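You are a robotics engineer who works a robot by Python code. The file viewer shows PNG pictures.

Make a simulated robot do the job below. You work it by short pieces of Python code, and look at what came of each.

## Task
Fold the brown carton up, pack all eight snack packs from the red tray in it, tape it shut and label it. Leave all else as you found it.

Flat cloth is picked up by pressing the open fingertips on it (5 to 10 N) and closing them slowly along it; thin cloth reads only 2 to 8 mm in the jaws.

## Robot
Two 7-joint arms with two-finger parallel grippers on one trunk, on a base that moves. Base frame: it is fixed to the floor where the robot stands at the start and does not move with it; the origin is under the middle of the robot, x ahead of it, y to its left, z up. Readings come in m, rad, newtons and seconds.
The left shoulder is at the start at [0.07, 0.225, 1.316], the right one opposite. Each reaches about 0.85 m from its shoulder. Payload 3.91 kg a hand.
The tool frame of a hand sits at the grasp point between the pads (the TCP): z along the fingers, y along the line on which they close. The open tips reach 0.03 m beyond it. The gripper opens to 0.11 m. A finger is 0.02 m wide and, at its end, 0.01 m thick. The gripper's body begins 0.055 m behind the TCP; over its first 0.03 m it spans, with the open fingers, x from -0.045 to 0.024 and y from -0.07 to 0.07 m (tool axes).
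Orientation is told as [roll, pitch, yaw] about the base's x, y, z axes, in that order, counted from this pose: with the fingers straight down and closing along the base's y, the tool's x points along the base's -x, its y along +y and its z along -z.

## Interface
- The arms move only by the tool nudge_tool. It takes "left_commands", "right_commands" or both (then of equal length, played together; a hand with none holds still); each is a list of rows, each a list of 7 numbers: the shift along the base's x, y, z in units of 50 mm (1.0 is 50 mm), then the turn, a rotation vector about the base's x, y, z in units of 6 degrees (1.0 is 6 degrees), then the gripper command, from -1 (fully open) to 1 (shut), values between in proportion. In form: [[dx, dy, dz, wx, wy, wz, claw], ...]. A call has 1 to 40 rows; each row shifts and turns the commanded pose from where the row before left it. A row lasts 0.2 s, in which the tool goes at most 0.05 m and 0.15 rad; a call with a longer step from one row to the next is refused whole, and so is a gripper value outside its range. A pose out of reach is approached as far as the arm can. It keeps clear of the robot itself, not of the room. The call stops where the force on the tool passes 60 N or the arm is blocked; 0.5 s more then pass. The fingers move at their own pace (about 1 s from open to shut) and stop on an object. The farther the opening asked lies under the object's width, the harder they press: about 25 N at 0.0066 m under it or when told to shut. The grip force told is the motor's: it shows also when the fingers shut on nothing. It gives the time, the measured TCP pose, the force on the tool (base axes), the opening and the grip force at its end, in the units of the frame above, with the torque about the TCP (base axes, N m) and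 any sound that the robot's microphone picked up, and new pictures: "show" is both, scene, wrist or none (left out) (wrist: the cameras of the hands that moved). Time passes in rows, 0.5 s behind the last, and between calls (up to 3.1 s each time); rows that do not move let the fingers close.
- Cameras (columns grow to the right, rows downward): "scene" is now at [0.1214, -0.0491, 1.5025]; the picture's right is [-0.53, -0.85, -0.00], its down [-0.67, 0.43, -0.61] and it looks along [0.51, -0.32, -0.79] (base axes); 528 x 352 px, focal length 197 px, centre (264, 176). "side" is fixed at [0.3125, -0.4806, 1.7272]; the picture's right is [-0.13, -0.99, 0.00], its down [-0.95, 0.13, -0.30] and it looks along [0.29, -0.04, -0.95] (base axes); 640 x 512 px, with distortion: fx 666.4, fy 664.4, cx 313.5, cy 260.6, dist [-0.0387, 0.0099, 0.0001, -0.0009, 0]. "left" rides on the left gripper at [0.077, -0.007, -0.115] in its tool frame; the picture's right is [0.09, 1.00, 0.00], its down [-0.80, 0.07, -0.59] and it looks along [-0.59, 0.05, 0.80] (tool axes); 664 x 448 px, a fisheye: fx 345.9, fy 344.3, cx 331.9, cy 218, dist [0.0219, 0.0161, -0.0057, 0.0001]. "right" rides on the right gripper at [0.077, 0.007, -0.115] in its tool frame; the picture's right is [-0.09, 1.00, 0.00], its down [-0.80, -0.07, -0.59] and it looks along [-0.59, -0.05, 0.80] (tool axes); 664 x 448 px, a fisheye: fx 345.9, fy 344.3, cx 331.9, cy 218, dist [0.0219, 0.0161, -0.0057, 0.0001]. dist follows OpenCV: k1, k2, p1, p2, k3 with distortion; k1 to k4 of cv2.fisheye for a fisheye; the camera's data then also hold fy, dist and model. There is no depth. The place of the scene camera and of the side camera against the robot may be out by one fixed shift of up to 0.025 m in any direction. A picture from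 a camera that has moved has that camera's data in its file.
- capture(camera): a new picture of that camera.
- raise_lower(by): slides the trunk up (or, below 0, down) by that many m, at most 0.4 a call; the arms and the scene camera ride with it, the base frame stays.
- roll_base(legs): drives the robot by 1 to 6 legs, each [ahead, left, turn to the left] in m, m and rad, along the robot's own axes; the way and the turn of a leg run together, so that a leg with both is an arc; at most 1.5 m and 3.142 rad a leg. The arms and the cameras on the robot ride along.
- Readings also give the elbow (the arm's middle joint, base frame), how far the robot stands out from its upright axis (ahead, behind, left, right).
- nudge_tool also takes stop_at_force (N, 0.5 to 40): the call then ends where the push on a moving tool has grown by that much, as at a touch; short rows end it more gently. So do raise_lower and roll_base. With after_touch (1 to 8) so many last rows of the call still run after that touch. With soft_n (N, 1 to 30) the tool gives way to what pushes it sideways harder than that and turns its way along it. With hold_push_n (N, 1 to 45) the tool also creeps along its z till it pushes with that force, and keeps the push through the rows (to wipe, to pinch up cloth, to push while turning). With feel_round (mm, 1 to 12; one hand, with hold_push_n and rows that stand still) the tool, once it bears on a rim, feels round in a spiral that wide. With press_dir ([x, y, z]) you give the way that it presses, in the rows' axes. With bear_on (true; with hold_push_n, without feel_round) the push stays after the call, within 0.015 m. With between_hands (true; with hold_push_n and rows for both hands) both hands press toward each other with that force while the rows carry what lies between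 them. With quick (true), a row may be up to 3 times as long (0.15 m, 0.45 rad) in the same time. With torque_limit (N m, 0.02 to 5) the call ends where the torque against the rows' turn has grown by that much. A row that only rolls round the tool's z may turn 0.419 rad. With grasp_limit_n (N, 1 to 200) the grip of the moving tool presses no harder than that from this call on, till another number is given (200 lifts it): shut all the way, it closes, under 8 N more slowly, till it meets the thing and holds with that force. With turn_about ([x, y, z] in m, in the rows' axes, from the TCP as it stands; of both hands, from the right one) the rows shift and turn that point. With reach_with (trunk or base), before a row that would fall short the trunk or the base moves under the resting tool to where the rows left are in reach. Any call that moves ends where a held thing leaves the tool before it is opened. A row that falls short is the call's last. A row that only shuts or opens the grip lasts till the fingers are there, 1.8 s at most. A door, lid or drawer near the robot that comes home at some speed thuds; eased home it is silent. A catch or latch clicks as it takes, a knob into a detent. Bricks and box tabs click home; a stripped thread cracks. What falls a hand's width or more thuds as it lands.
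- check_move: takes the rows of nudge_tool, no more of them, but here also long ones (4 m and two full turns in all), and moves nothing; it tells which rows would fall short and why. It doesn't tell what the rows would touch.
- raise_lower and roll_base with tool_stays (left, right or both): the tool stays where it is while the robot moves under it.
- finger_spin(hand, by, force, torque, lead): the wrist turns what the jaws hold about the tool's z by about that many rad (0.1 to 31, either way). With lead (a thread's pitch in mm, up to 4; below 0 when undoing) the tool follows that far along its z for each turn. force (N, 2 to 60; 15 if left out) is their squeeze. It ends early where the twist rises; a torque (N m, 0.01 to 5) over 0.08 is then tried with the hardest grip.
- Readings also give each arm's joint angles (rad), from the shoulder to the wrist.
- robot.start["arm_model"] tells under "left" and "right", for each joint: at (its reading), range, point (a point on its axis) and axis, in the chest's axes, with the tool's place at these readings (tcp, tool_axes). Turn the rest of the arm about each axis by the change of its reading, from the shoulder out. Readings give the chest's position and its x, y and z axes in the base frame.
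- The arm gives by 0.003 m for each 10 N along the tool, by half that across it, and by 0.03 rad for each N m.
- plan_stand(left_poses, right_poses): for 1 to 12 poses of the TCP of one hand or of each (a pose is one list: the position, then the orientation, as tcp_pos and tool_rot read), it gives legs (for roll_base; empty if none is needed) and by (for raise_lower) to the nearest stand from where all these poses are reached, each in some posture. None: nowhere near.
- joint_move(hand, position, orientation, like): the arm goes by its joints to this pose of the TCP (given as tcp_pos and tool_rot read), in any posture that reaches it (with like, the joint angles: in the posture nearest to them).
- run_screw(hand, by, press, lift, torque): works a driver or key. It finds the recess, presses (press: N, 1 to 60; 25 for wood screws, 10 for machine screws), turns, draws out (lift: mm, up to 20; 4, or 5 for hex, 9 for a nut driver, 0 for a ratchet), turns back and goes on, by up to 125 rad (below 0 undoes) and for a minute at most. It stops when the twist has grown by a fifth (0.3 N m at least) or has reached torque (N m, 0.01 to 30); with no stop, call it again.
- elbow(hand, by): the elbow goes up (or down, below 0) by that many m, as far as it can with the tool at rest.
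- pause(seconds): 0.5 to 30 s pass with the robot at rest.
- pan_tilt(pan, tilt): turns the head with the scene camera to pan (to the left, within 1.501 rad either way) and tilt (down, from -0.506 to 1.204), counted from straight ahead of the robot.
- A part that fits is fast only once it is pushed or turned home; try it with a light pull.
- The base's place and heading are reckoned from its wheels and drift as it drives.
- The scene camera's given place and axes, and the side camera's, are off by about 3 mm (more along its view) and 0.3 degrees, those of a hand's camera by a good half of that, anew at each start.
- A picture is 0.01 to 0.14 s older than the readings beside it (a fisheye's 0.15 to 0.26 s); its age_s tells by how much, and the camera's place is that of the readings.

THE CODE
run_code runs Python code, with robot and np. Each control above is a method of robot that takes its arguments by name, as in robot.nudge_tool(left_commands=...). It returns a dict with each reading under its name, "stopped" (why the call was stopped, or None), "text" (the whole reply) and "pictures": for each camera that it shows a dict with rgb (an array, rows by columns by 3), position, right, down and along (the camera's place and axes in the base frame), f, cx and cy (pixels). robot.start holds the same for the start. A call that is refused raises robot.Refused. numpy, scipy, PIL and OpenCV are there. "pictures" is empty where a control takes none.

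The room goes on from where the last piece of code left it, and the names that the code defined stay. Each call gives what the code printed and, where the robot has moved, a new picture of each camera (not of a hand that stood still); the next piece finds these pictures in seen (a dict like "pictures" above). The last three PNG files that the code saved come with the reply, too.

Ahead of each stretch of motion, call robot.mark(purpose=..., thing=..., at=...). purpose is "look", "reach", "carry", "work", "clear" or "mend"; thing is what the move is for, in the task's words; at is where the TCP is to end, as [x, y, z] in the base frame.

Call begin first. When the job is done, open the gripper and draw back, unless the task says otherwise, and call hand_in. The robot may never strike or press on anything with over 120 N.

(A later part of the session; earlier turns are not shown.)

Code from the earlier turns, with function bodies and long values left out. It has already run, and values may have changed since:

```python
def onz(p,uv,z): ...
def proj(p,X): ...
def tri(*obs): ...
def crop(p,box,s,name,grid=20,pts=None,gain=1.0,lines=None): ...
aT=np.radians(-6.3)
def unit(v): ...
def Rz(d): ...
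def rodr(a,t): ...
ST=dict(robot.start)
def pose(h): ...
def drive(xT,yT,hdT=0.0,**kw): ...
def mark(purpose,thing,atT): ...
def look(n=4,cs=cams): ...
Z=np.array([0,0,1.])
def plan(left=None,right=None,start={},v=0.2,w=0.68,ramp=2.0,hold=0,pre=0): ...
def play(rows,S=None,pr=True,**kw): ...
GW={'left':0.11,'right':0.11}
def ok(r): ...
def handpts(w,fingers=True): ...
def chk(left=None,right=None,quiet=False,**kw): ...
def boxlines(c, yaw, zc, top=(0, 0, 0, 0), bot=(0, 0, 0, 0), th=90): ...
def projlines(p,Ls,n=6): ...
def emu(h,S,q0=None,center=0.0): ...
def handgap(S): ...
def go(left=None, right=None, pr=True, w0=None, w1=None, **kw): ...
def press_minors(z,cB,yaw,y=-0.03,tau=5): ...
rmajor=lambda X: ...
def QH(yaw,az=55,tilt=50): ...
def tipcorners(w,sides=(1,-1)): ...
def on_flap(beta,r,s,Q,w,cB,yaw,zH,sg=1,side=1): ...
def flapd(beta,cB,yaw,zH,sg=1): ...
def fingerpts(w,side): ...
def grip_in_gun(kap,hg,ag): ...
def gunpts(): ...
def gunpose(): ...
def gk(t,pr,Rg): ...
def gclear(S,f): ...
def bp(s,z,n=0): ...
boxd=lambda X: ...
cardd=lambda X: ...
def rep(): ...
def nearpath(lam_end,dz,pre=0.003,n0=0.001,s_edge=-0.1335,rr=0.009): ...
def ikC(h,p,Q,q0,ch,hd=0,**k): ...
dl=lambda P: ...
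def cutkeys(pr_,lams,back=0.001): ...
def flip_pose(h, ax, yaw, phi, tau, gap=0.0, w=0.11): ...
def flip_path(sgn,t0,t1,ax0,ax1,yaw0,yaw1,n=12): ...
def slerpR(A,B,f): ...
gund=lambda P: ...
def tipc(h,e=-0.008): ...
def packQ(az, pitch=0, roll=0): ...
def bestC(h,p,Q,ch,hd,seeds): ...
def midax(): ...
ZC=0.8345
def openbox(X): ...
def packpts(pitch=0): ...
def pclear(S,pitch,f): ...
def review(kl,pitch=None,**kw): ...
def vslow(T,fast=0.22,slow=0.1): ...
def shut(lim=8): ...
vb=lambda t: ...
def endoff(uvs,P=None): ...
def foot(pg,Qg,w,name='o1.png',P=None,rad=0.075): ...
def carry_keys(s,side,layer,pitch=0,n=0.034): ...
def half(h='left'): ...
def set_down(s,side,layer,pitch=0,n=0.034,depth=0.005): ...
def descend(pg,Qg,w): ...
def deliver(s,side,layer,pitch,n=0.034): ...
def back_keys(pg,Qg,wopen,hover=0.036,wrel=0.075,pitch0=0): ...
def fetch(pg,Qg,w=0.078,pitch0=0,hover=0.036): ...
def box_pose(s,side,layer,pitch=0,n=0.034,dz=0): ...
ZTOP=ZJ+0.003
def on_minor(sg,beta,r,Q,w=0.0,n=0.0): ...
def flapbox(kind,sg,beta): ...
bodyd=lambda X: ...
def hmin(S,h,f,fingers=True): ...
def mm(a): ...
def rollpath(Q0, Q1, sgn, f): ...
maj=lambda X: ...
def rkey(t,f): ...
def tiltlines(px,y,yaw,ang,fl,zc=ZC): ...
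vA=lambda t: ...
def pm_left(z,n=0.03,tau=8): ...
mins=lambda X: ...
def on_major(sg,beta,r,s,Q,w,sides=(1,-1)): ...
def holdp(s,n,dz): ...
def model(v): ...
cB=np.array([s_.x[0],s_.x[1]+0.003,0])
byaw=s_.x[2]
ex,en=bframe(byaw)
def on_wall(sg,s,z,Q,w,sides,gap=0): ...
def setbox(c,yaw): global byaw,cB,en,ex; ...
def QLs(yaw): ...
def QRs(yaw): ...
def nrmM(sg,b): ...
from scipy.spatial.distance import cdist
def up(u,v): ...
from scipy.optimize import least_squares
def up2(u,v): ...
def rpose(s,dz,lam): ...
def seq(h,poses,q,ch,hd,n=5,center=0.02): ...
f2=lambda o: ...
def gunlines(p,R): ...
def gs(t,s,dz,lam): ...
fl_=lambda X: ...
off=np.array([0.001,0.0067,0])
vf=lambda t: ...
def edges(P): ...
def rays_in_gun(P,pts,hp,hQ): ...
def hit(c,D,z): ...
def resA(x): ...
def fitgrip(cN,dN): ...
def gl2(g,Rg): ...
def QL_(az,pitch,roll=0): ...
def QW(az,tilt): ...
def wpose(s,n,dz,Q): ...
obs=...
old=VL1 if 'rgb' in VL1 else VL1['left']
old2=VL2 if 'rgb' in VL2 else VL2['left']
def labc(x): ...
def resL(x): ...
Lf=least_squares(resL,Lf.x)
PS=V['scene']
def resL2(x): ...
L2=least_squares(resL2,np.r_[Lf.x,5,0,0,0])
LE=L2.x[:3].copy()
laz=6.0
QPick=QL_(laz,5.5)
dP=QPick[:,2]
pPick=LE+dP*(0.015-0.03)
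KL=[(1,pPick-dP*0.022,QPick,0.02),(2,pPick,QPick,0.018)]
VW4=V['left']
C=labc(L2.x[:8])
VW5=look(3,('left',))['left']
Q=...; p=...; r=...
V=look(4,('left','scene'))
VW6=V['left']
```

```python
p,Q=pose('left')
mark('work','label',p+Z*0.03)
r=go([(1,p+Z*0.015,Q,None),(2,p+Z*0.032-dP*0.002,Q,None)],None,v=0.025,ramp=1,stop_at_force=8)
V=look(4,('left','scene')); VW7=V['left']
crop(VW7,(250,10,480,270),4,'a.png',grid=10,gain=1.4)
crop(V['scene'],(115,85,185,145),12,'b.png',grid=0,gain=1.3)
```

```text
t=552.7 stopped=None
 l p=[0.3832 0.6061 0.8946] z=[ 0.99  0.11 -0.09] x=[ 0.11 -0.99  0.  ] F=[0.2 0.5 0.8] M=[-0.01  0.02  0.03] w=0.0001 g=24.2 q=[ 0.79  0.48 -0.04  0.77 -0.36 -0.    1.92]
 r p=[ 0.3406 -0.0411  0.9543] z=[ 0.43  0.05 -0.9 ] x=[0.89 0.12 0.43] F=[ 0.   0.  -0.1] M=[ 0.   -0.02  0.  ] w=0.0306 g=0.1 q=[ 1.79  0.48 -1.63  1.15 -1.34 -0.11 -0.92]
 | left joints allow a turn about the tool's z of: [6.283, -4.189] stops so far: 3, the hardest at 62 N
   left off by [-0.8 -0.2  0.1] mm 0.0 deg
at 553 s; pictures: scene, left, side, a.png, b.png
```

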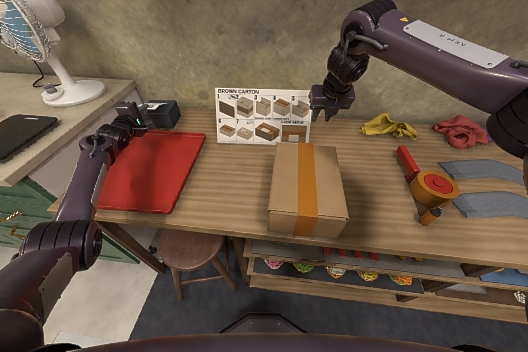

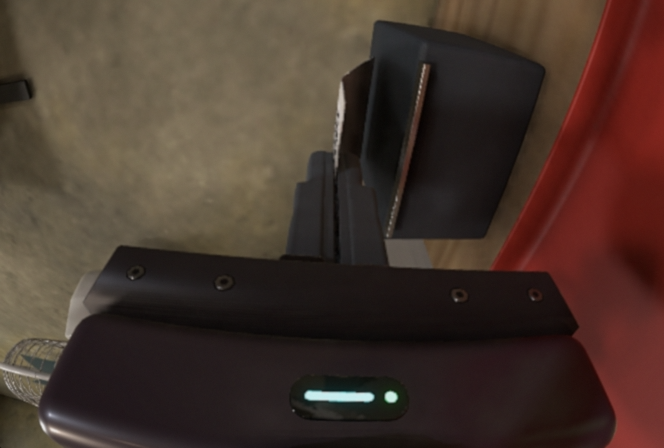

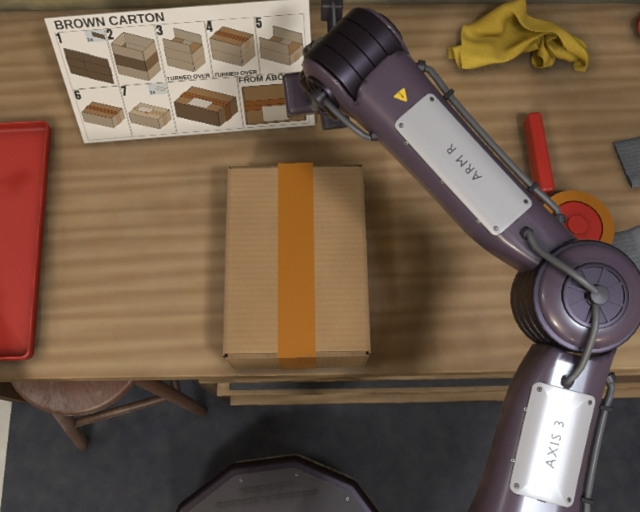

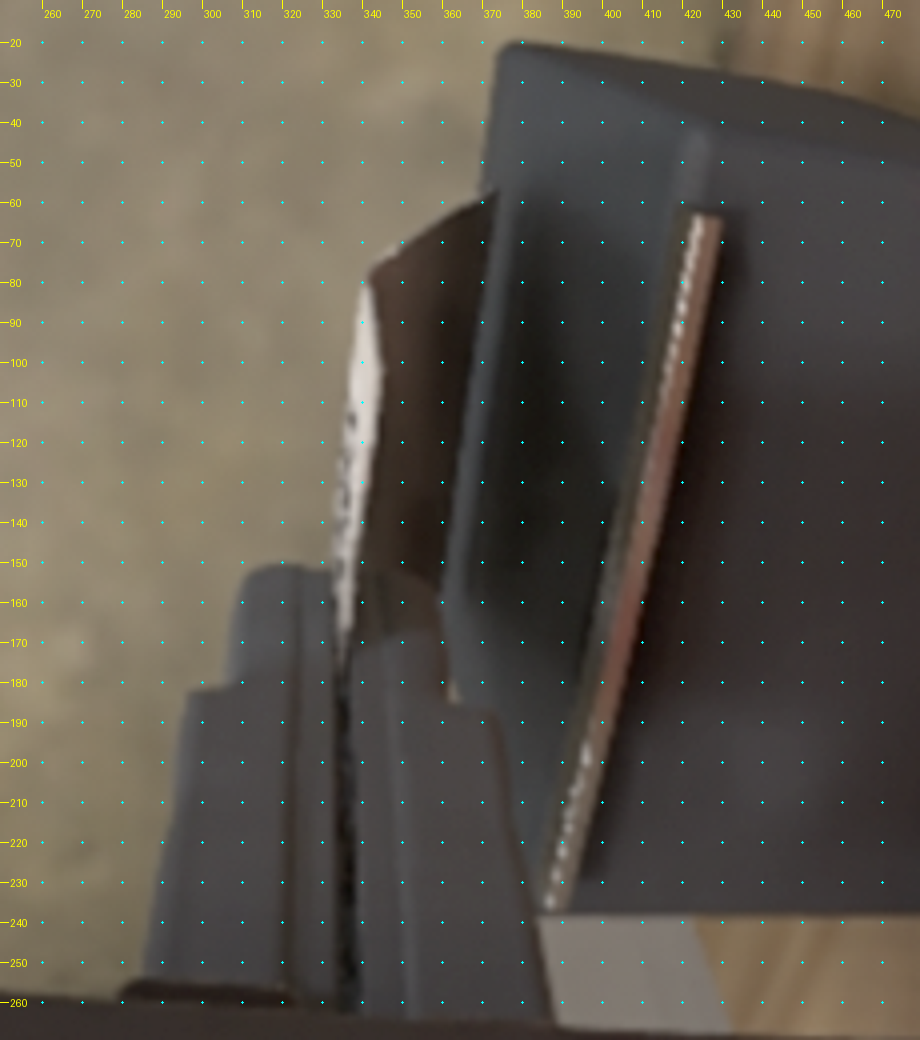

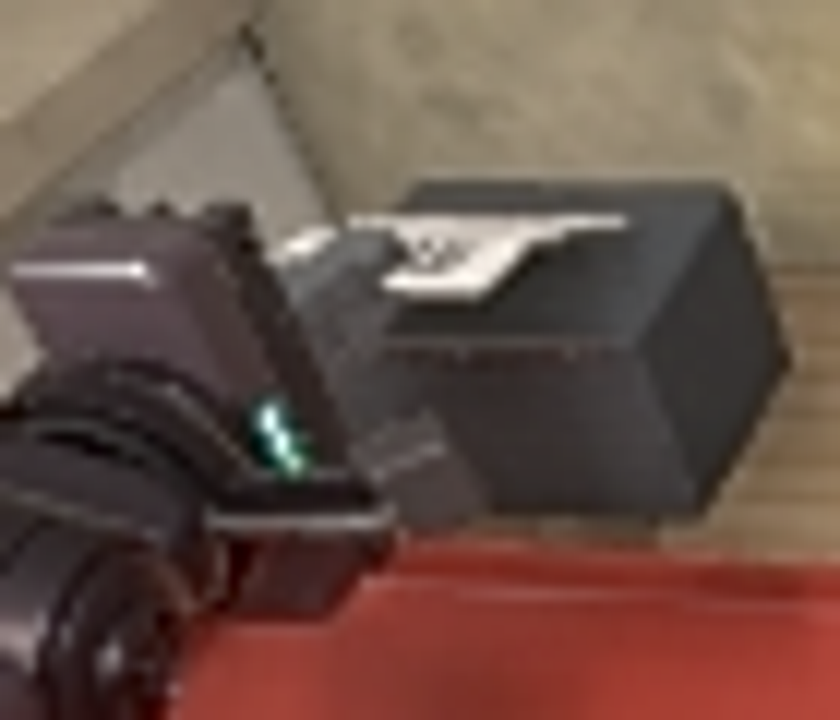

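```python
p,Q=pose('left'); Qc=QL_(3,8)
KL=[(1,p+Z*0.055-dP*0.012,Q,None),(2,np.array([0.325,0.565,0.985]),slerpR(Q,Qc,0.5),None),(3.2,np.array([0.24,0.42,0.995]),Qc,None)]
if ok(chk(KL,None,v=0.14)):
    mark('carry','label',bp(-0.07,0.93,0.052))
    r=go(KL,None,v=0.14,ramp=2.5)
    if not r['stopped']:
        x,y,h=ST['robot x, y, heading']; r=drive(-0.475,0.022,np.degrees(h-aT))
V=look(4,('left','scene','side','right')); VW8=V['left']
crop(VW8,(280,10,560,270),3.6,'a.png',grid=10,gain=1.4)
crop(V['side'],(0,120,400,400),2.6,'b.png',grid=0,gain=1.2,lines=projlines(V['side'],boxlines(cB-off,byaw,ZC,None,None)))
crop(V['right'],(60,60,460,290),2.6,'c.png',grid=0,gain=1.2,lines=projlines(V['right'],boxlines(cB,byaw,ZC,None,None),12))
```

```text
12 rows: every row is in reach
t=556.4 stopped=None
 l p=[0.2416 0.4219 0.9944] z=[ 0.99  0.05 -0.14] x=[ 0.05 -1.    0.  ] F=[-0.6 -0.9  0. ] M=[ 0.02  0.   -0.02] w=0.0001 g=24.5 q=[ 0.23  0.47  0.07  1.96 -0.38 -0.66  2.23]
 r p=[ 0.3405 -0.0403  0.9541] z=[ 0.43  0.05 -0.9 ] x=[0.89 0.12 0.43] F=[ 1.2  0.5 -0.7] M=[0.01 0.01 0.  ] w=0.0306 g=0.0 q=[ 1.79  0.48 -1.63  1.15 -1.34 -0.11 -0.93]
 | left joints allow a turn about the tool's z of: [5.934, -1.222] stops so far: 3, the hardest at 62 N
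   left off by [ 1.6  1.9 -0.6] mm 0.3 deg
t=558.2 stopped=None
 l p=[0.1232 0.3944 0.9955] z=[ 0.99  0.05 -0.14] x=[ 0.05 -1.    0.  ] F=[ 0.5 -0.7  0.4] M=[0.   0.   0.01] w=0.0001 g=24.9 q=[ 0.23  0.47  0.07  1.96 -0.38 -0.66  2.23]
 r p=[ 0.224  -0.0661  0.9542] z=[ 0.43  0.05 -0.9 ] x=[0.89 0.13 0.43] F=[-0.1 -0.3  0.5] M=[-0.01 -0.    0.01] w=0.0306 g=0.1 q=[ 1.79  0.48 -1.63  1.14 -1.34 -0.11 -0.93]
 | stops so far: 3, the hardest at 62 N
base T [-0.4747  0.0277] 7.331324031235482 chest [-0.4778  0.0264  1.0996] [0.719, 0.266, 0.428, 0.415]
at 558 s; pictures: scene, right, left, side, a.png, b.png, c.png
```

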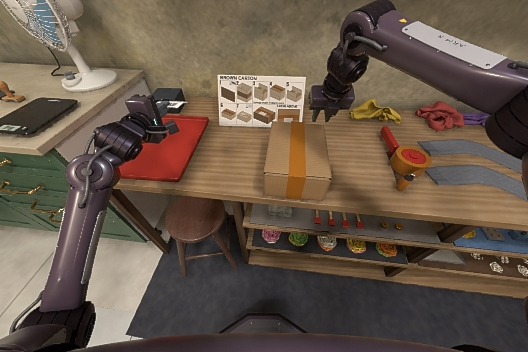

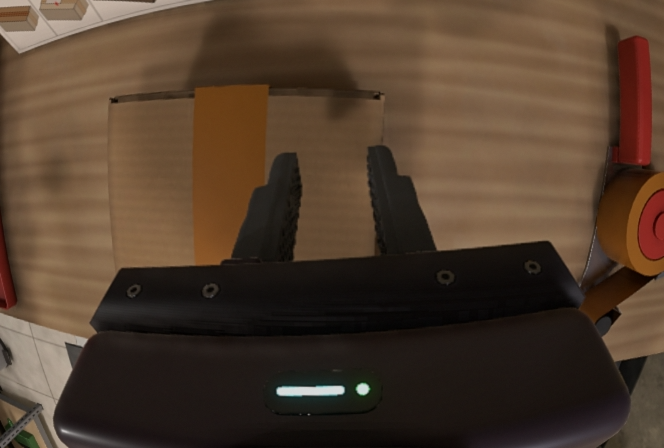

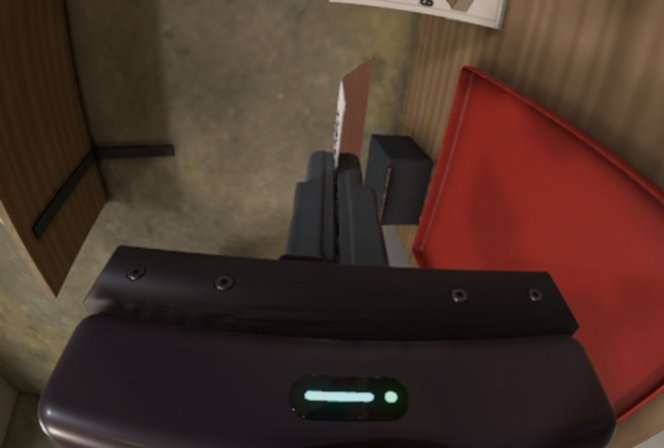

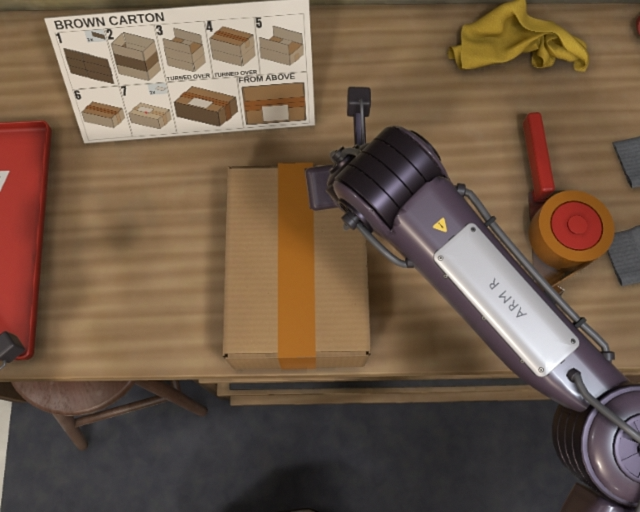

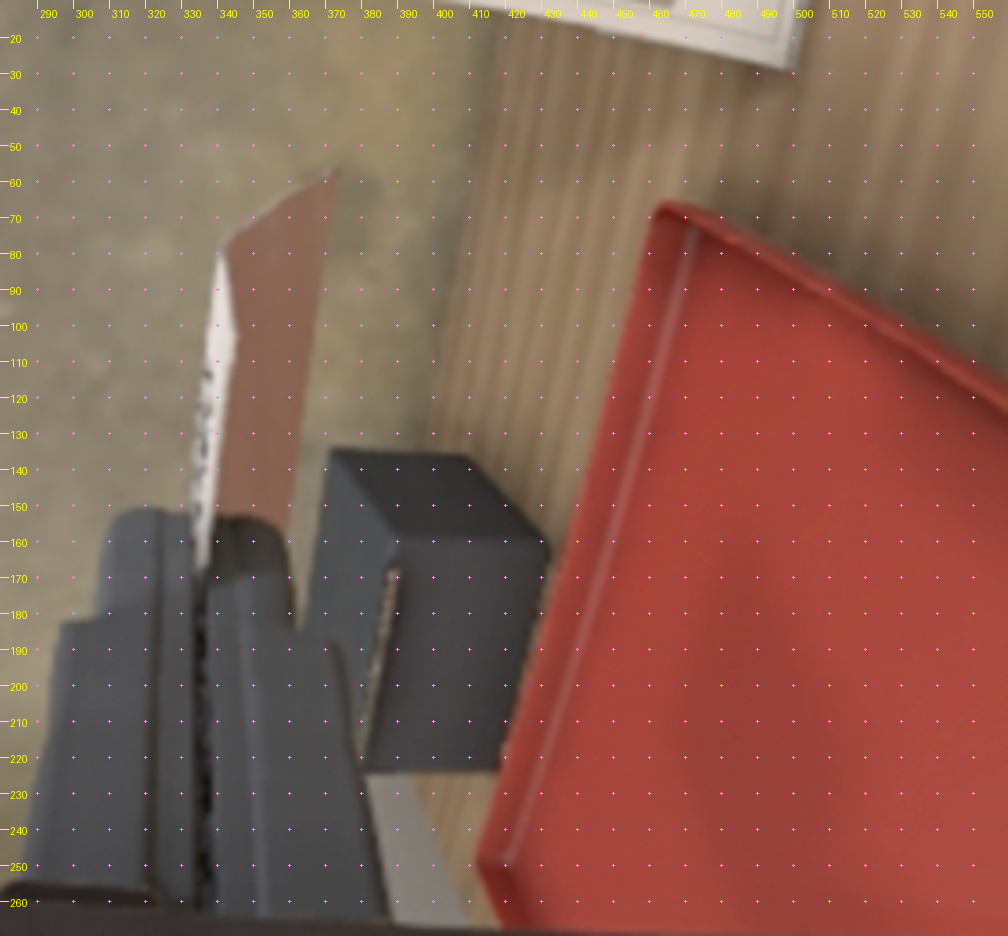

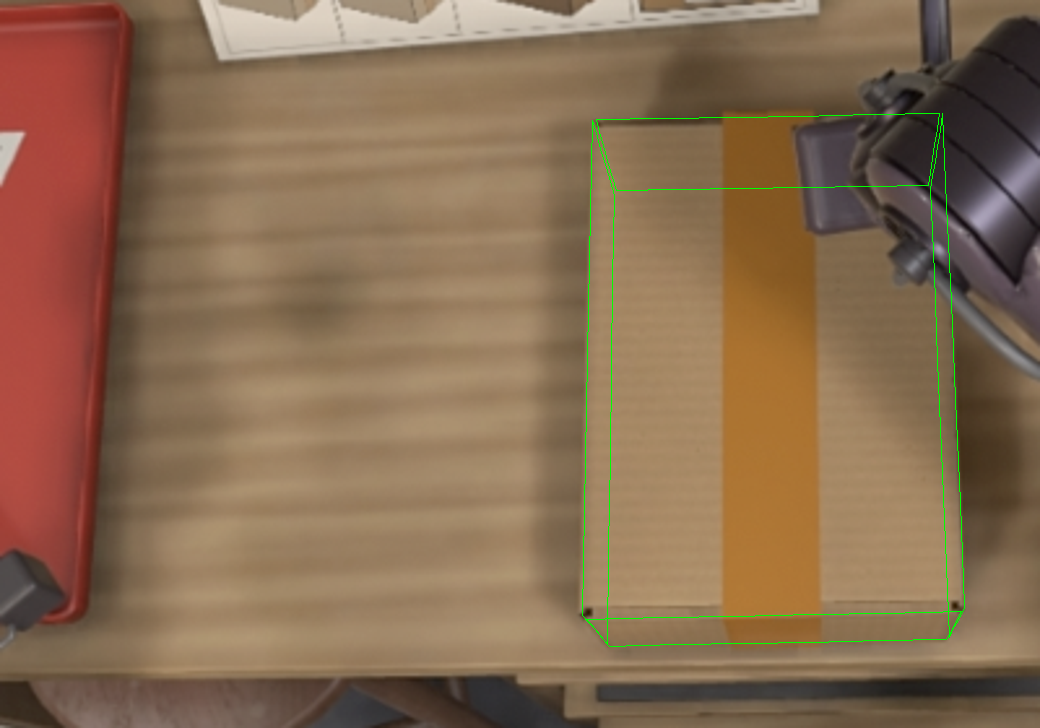

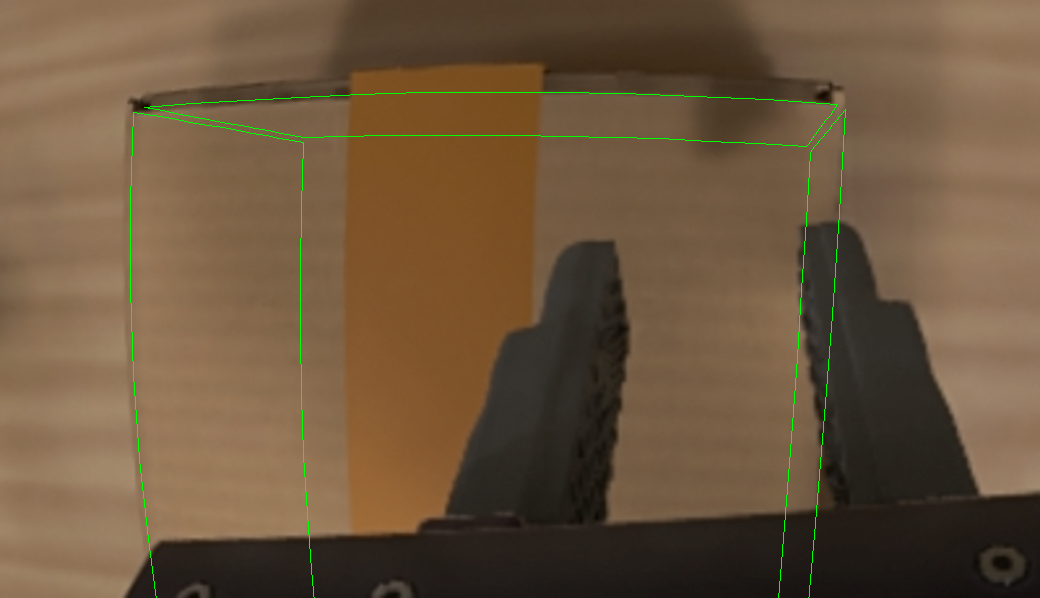

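```python
setbox((0.149,0.0022),90.3)
QPl=QL_(byaw-90,18); dL=QPl[:,2]; nL=0.051
def tipL(s,h): return bp(s,ZTOP+h,nL)-dL*0.03
pHov=tipL(-0.026,0.078)
p,Q=pose('left')
KL=[(1,np.array([0.108,0.22,0.997]),slerpR(Q,QPl,0.55),None),(2,pHov,QPl,None)]
rows,S=plan(KL,None,v=0.16,ramp=3)
pr_,Qr_=pose('right'); PR=pr_+handpts(0.03)@Qr_.T
g_=hmin(S,'left',lambda X:cdist(X,PR).min(1)); print(mm(g_).min(),mm(hmin(S,'left',boxd)).min())
full=KL+[(3,tipL(-0.04,0.028),QPl,None),(4,tipL(-0.075,0.035),QPl,None)]
o=emu('left',plan(full,None)[1]['left']); print(f2(o),o[-1][0].round(2))
if ok(chk(full,None,v=0.16)) and g_.min()>0.03:
    mark('carry','label',tipL(-0.04,0.028))
    r=play(rows,S)
V=look(4,('left','side','right','scene'))
def lablines(s0=0,n=None,L_=0.12,W_=0.08):
    n=nL if n is None else n
    return [[bp(s0+a*L_/2,ZTOP-0.002,n+b*W_/2) for a,b in ((-1,-1),(1,-1),(1,1),(-1,1),(-1,-1))]]
off=np.array([0.0045,0.0077,0])
crop(V['side'],(170,140,400,420),3.8,'a.png',grid=20,gain=1.2,lines=projlines(V['side'],boxlines(cB-off,byaw,ZC,None,None))+projlines(V['side'],[np.array(l)-off for l in lablines()]))
crop(V['left'],(280,0,560,270),3.6,'b.png',grid=10,gain=1.4,lines=projlines(V['left'],lablines(),10))
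```

```text
65 38
0.000/0.50 0.000/0.45 0.000/0.42 0.000/0.40 0.000/0.41 0.000/0.43 0.000/0.49 0.000/0.55 0.000/0.45 0.000/0.38 0.000/0.16 0.000/0.18 [ 1.31  0.3  -1.9   1.96  1.29 -1.49  2.13]
15 rows: every row is in reach
t=561.2 stopped=None
 l p=[0.0963 0.0541 0.9742] z=[ 0.95  0.01 -0.31] x=[ 0.01 -1.   -0.  ] F=[ 1.3  0.3 -0.1] M=[ 0.02  0.02 -0.03] w=0.0001 g=24.3 q=[ 0.95  0.25 -1.36  1.85  1.01 -1.3   1.87]
 r p=[ 0.2235 -0.0665  0.9543] z=[ 0.43  0.05 -0.9 ] x=[0.89 0.13 0.43] F=[ 0.2  0.6 -0.6] M=[-0.    0.01 -0.02] w=0.0306 g=0.0 q=[ 1.79  0.48 -1.63  1.14 -1.34 -0.11 -0.93]
 | left joints allow a turn about the tool's z of: [6.283, -1.745] stops so far: 3, the hardest at 62 N
   left off by [ 2.1  1.2 -2.1] mm 0.2 deg
at 561 s; pictures: scene, left, side, a.png, b.png
```

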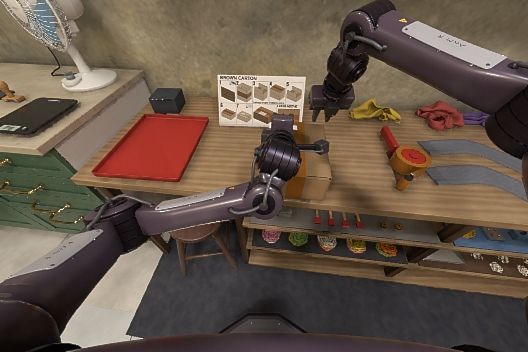

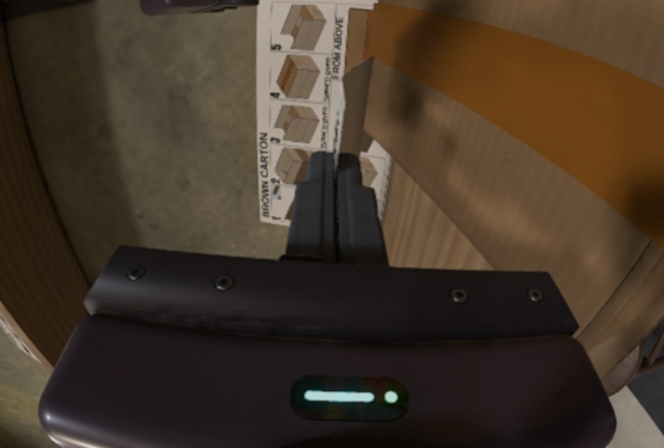

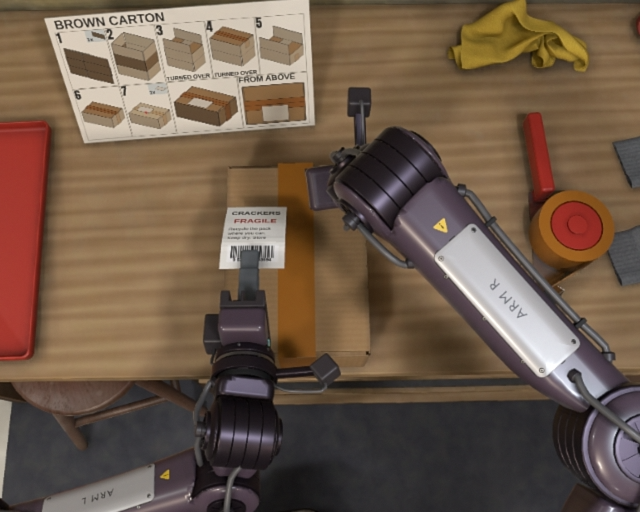

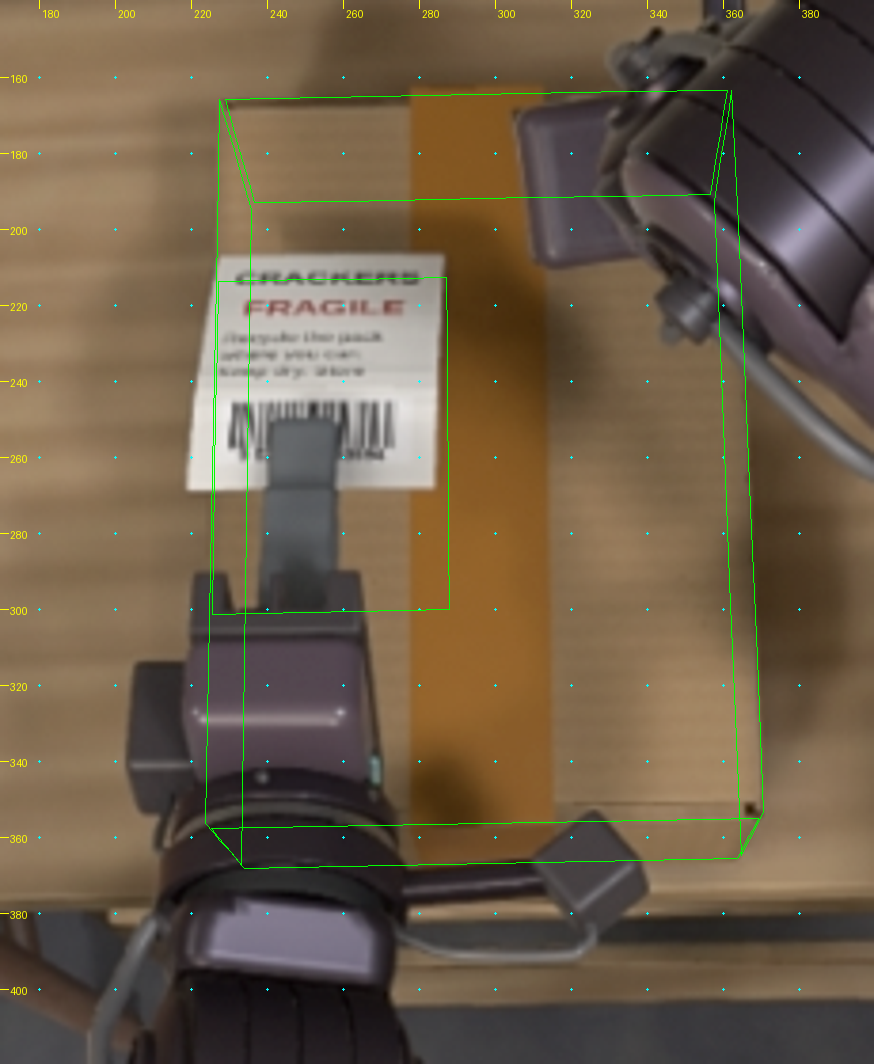

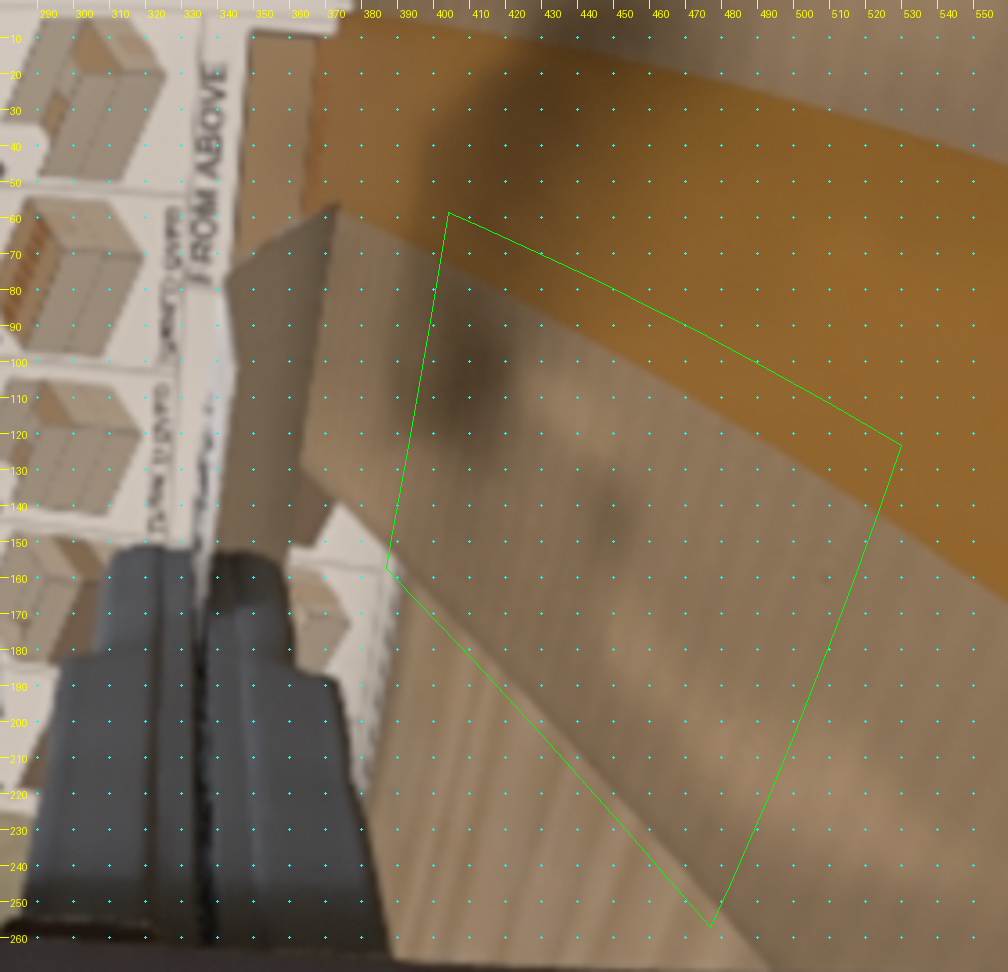

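```python
P=look(8,('side',))['side']; F=np.c_[ex,en,Z]
p,Q=pose('left'); zN=(p+Q[:,2]*0.014)[2]
P2=dict(P); P2['position']=np.array(P['position'])+off
X,e=tri((P2,(286.5,206.3)),(V['left'],(374,56.3))); print('FR',((X-bp(0,ZTOP))@F).round(4),e)
for k,uv,z in (('FR',(286.5,206.3),X[2]),('FL',(227,206.8),X[2]),('NR',(284,268.2),zN),('NL',(218.5,268.5),zN)): print(k,((onz(P2,uv,z)-bp(0,ZTOP))@F).round(4))
print('tip',((p+Q[:,2]*0.03-bp(0,ZTOP))@F).round(4), 'tip in picture',((onz(P2,(249.5,250),(p+Q[:,2]*0.03)[2]+0.009)-bp(0,ZTOP))@F).round(4))
g=P['rgb'].astype(float).mean(2)
for v in (180,195,330,345):
    print(v,np.round(g[v-2:v+3,219:233].mean(0)).astype(int) if v<300 else '')
for uv in ((277.6,180),(277.6,290),(313.5,230),(314.6,330)): print('tape edge',((onz(P2,uv,ZTOP)-bp(0,ZTOP))@F).round(4))
crop(P,(215,155,300,280),8,'a.png',grid=5,gain=1.2)
```

```text
FR [0.0596 0.011  0.0218] [[-0.1, -0.0], [0.0, -0.1]]
FR [0.0596 0.0109 0.0218]
FL [0.0604 0.0881 0.0218]
NR [-0.0415  0.0122  0.0809]
NL [-0.0404  0.0888  0.0809]
tip [-0.0238  0.0522  0.076 ] tip in picture [-0.0196  0.0524  0.085 ]
180 [ 85  85  85  84  83  83  81  81  92  99 101 104 107 107]
195 [ 85  84  84  84  83  83  81  80  96 101 105 108 110 111]
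330 
345 
tape edge [0.1066 0.0234 0.    ]
tape edge [-0.047   0.0239  0.    ]
tape edge [ 0.0339 -0.0237  0.    ]
tape edge [-0.1    -0.0225  0.    ]
at 561 s; pictures: a.png
```

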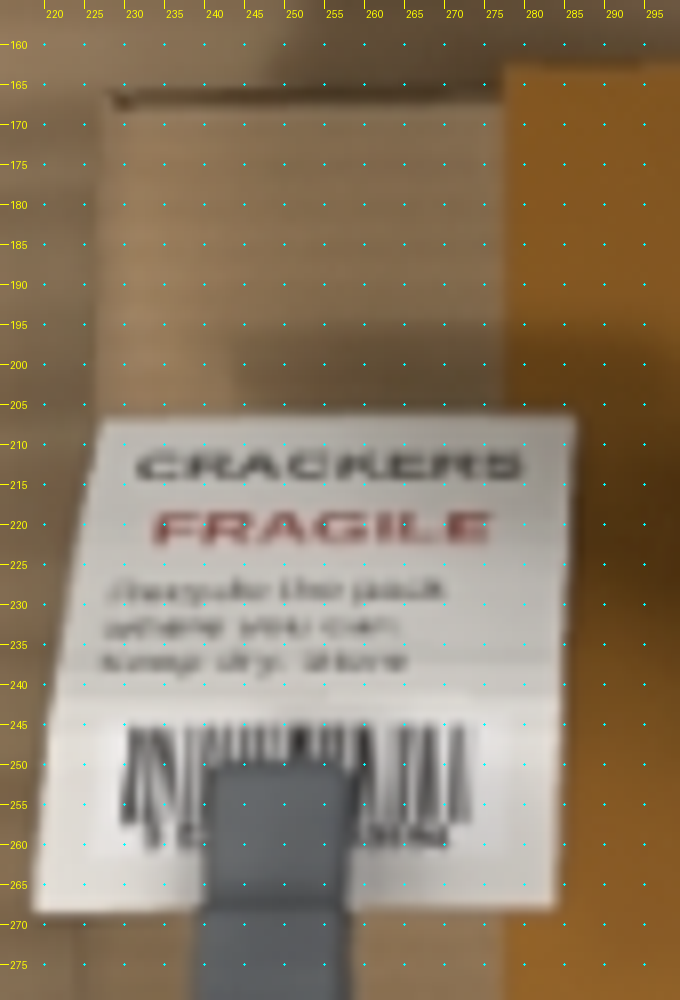

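```python
p,Q=pose('left'); tip0=p+Q[:,2]*0.03
Q1=Rz(0.5)@Q; Q2=rodr(unit(np.cross(Z,Q1[:,2])),np.radians(2.5))@Q1; print(np.degrees(np.arcsin(-Q2[2,2])))
t1=tip0+en*0.001-Z*0.021; t2=t1-Z*0.011-ex*0.0055; t3=t1-Z*0.021-ex*0.0105
KL=[(1,t1-Q1[:,2]*0.03,Q1,None),(1.55,t2-slerpR(Q1,Q2,0.5)[:,2]*0.03,slerpR(Q1,Q2,0.5),None),(2.1,t3-Q2[:,2]*0.03,Q2,None)]
rows,S=plan(KL,None,v=0.025,ramp=1); print(mm(hmin(S,'left',boxd)))
if ok(chk(KL,None,v=0.025)):
    mark('carry','label',KL[-1][1])
    r=play(rows,S,stop_at_force=4)
V=look(6,('left','side')); P=V['side']; P2=dict(P); P2['position']=np.array(P['position'])+off
p,Q=pose('left'); print('tip',((p+Q[:,2]*0.03-bp(0,ZTOP))@F).round(4))
crop(P,(210,190,310,320),7,'a.png',grid=5,gain=1.2,lines=projlines(P2,lablines(0,0.0515,0.119,0.077)))
crop(V['left'],(280,0,560,270),3.6,'b.png',grid=10,gain=1.4)
```

```text
20.307308611649884
[35 30 26 21 16 12  8  5  2  5]
10 rows: every row is in reach
t=563.6 stopped=None
 l p=[0.0844 0.0565 0.9342] z=[ 0.94  0.01 -0.35] x=[ 0.02 -1.    0.  ] F=[1.1 0.1 1. ] M=[-0.    0.02 -0.02] w=0.0001 g=24.8 q=[ 0.9   0.27 -1.41  1.85  1.06 -1.29  1.87]
 r p=[ 0.2236 -0.0666  0.9543] z=[ 0.43  0.05 -0.9 ] x=[0.89 0.13 0.43] F=[ 0.2 -0.3  0.5] M=[ 0.03 -0.04 -0.01] w=0.0306 g=0.0 q=[ 1.79  0.48 -1.63  1.14 -1.34 -0.11 -0.93]
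 | left joints allow a turn about the tool's z of: [6.283, -1.745] stops so far: 3, the hardest at 62 N
   left off by [-1.9  1.7  0.8] mm 0.4 deg
tip [-0.0362  0.0549  0.0347]
at 564 s; pictures: scene, left, side, a.png, b.png
```

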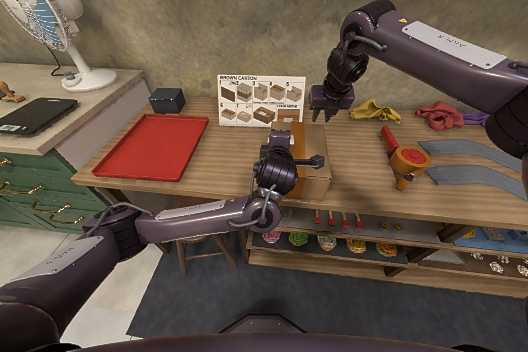

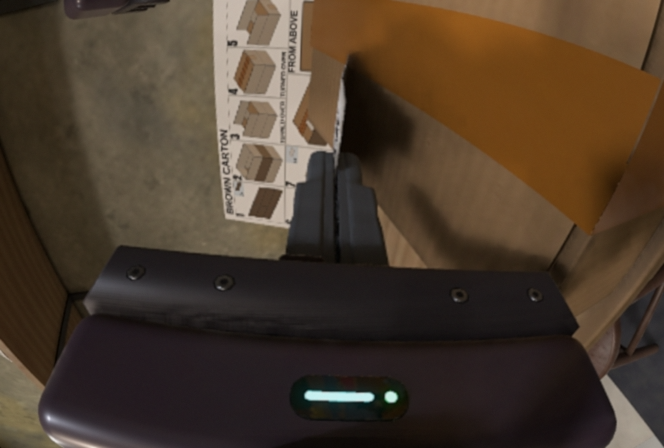

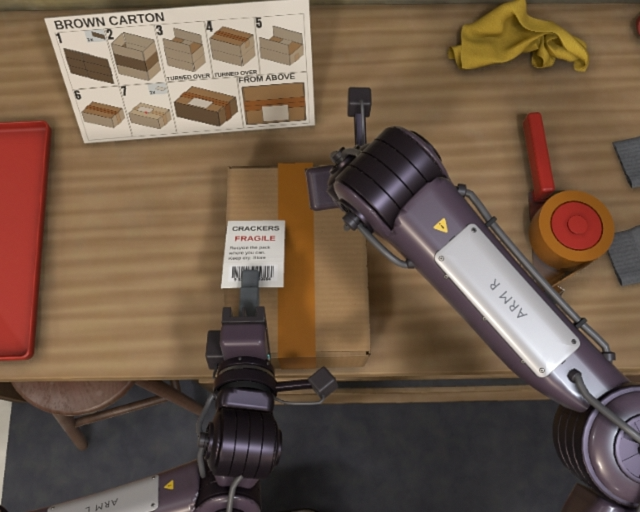

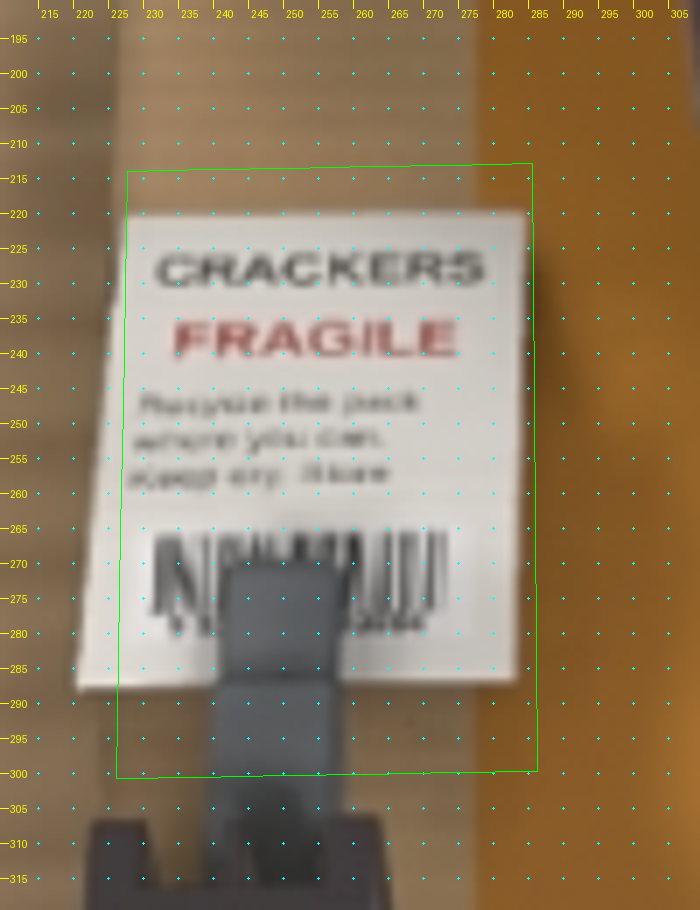

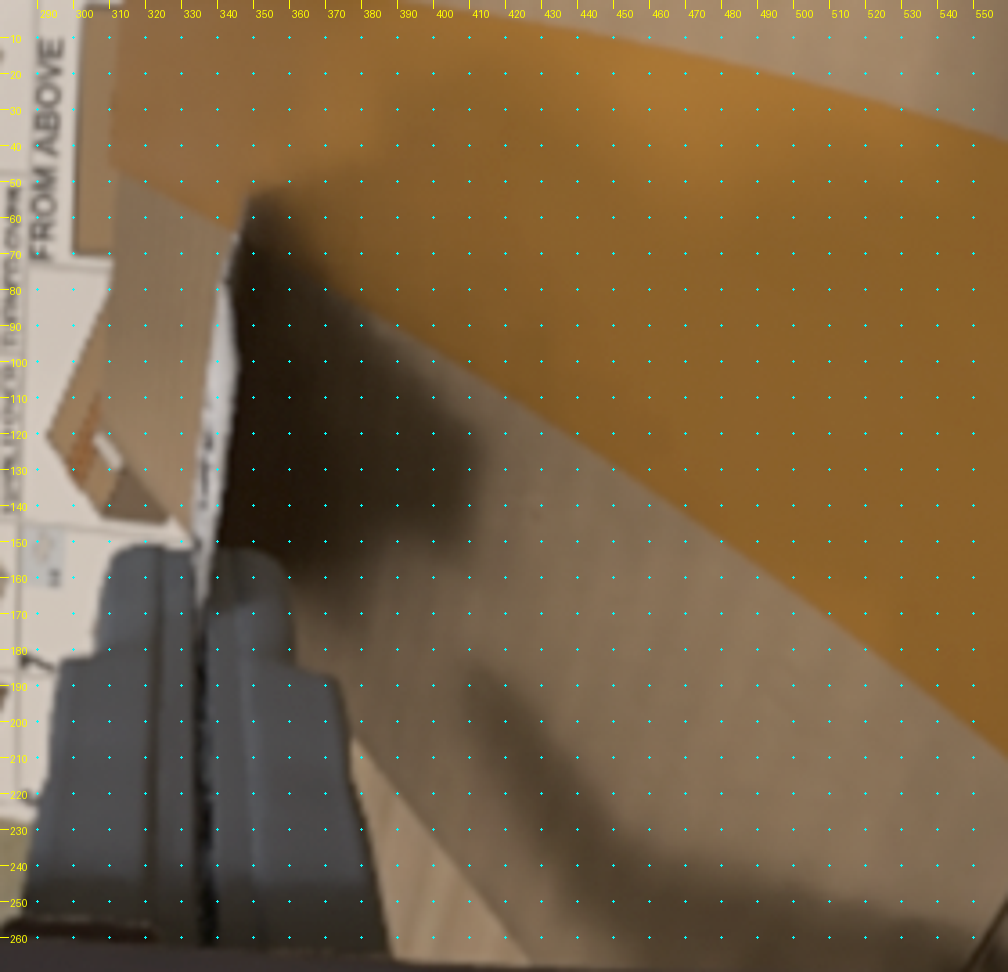

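```python
def wp(s,n,dz,Q,w):
    C=tipcorners(w,(1,-1))@Q.T; m=C[C[:,2]<C[:,2].min()+0.003].mean(0); m[2]=C[:,2].min(); return bp(s,ZTOP+dz,n)-m
Qw=QW(3,24); wW=0.036; nL=0.0515
pl,Ql_=pose('left'); pr_,Qr_=pose('right')
KL=[(1,pl+ex*0.0075+Z*0.004-en*0.0015,Ql_,None),(2,pl+ex*0.0075+Z*0.004-en*0.0015,Ql_,None)]
KR=[(1,(pr_+wp(0.047,nL,0.012,Qw,wW))/2+Z*0.010+ex*0.004,slerpR(Qr_,Qw,0.6),wW),(2,wp(0.047,nL,0.014,Qw,wW),Qw,wW)]
rows,S=plan(KL,KR,v=0.11,ramp=2); print('gap',handgap(S),'L box',mm(hmin(S,'left',boxd)),'R box',mm(hmin(S,'right',boxd)))
o=emu('right',S['right']); print(f2(o),o[-1][0].round(2))
if ok(chk(KL,KR,v=0.11)) and handgap(S)>0.012:
    mark('reach','label',wp(0.047,nL,0,Qw,wW))
    r=play(rows,S)
V=look(4,('left','right','side')); P=V['side']; P2=dict(P); P2['position']=np.array(P['position'])+off
crop(V['right'],(180,40,480,280),3.4,'a.png',grid=10,gain=1.2,lines=projlines(V['right'],lablines(0,0.0515,0.114,0.0765),10)+projlines(V['right'],boxlines(cB,byaw,ZC,None,None),12))
crop(V['left'],(200,0,480,270),3.6,'b.png',grid=10,gain=1.4)
```

```text
gap 0.02860548803041312 L box [7 5 2 3 3 3 3 3] R box [34 34 33 33 31 26 18 14]
0.000/0.12 0.000/0.10 0.000/0.09 0.000/0.08 0.000/0.07 0.000/0.07 0.000/0.07 [ 1.76  0.18 -1.63  1.03 -1.39 -0.16 -0.66]
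7 rows: every row is in reach
t=565.4 stopped=None
 l p=[0.0913 0.0537 0.9391] z=[ 0.94  0.01 -0.35] x=[ 0.02 -1.    0.  ] F=[-0.1 -0.5 -0.4] M=[ 0.    0.   -0.04] w=0.0001 g=24.2 q=[ 0.88  0.25 -1.36  1.83  1.02 -1.28  1.87]
 r p=[0.1893 0.0541 0.9357] z=[ 0.41  0.02 -0.91] x=[0.91 0.05 0.41] F=[ 0.7  0.2 -0.2] M=[0.01 0.   0.03] w=0.0358 g=0.2 q=[ 1.9   0.14 -1.91  1.08 -1.25  0.07 -0.55]
 | left joints allow a turn about the tool's z of: [6.283, -1.745] right joints allow a turn about the tool's z of: [3.665, -2.793] stops so far: 3, the hardest at 62 N
   left off by [-0.7 -1.3  0.9] mm 0.0 deg
   right off by [-2.4  0.4  1.6] mm 0.2 deg
at 565 s; pictures: scene, right, left, side, a.png, b.png
```

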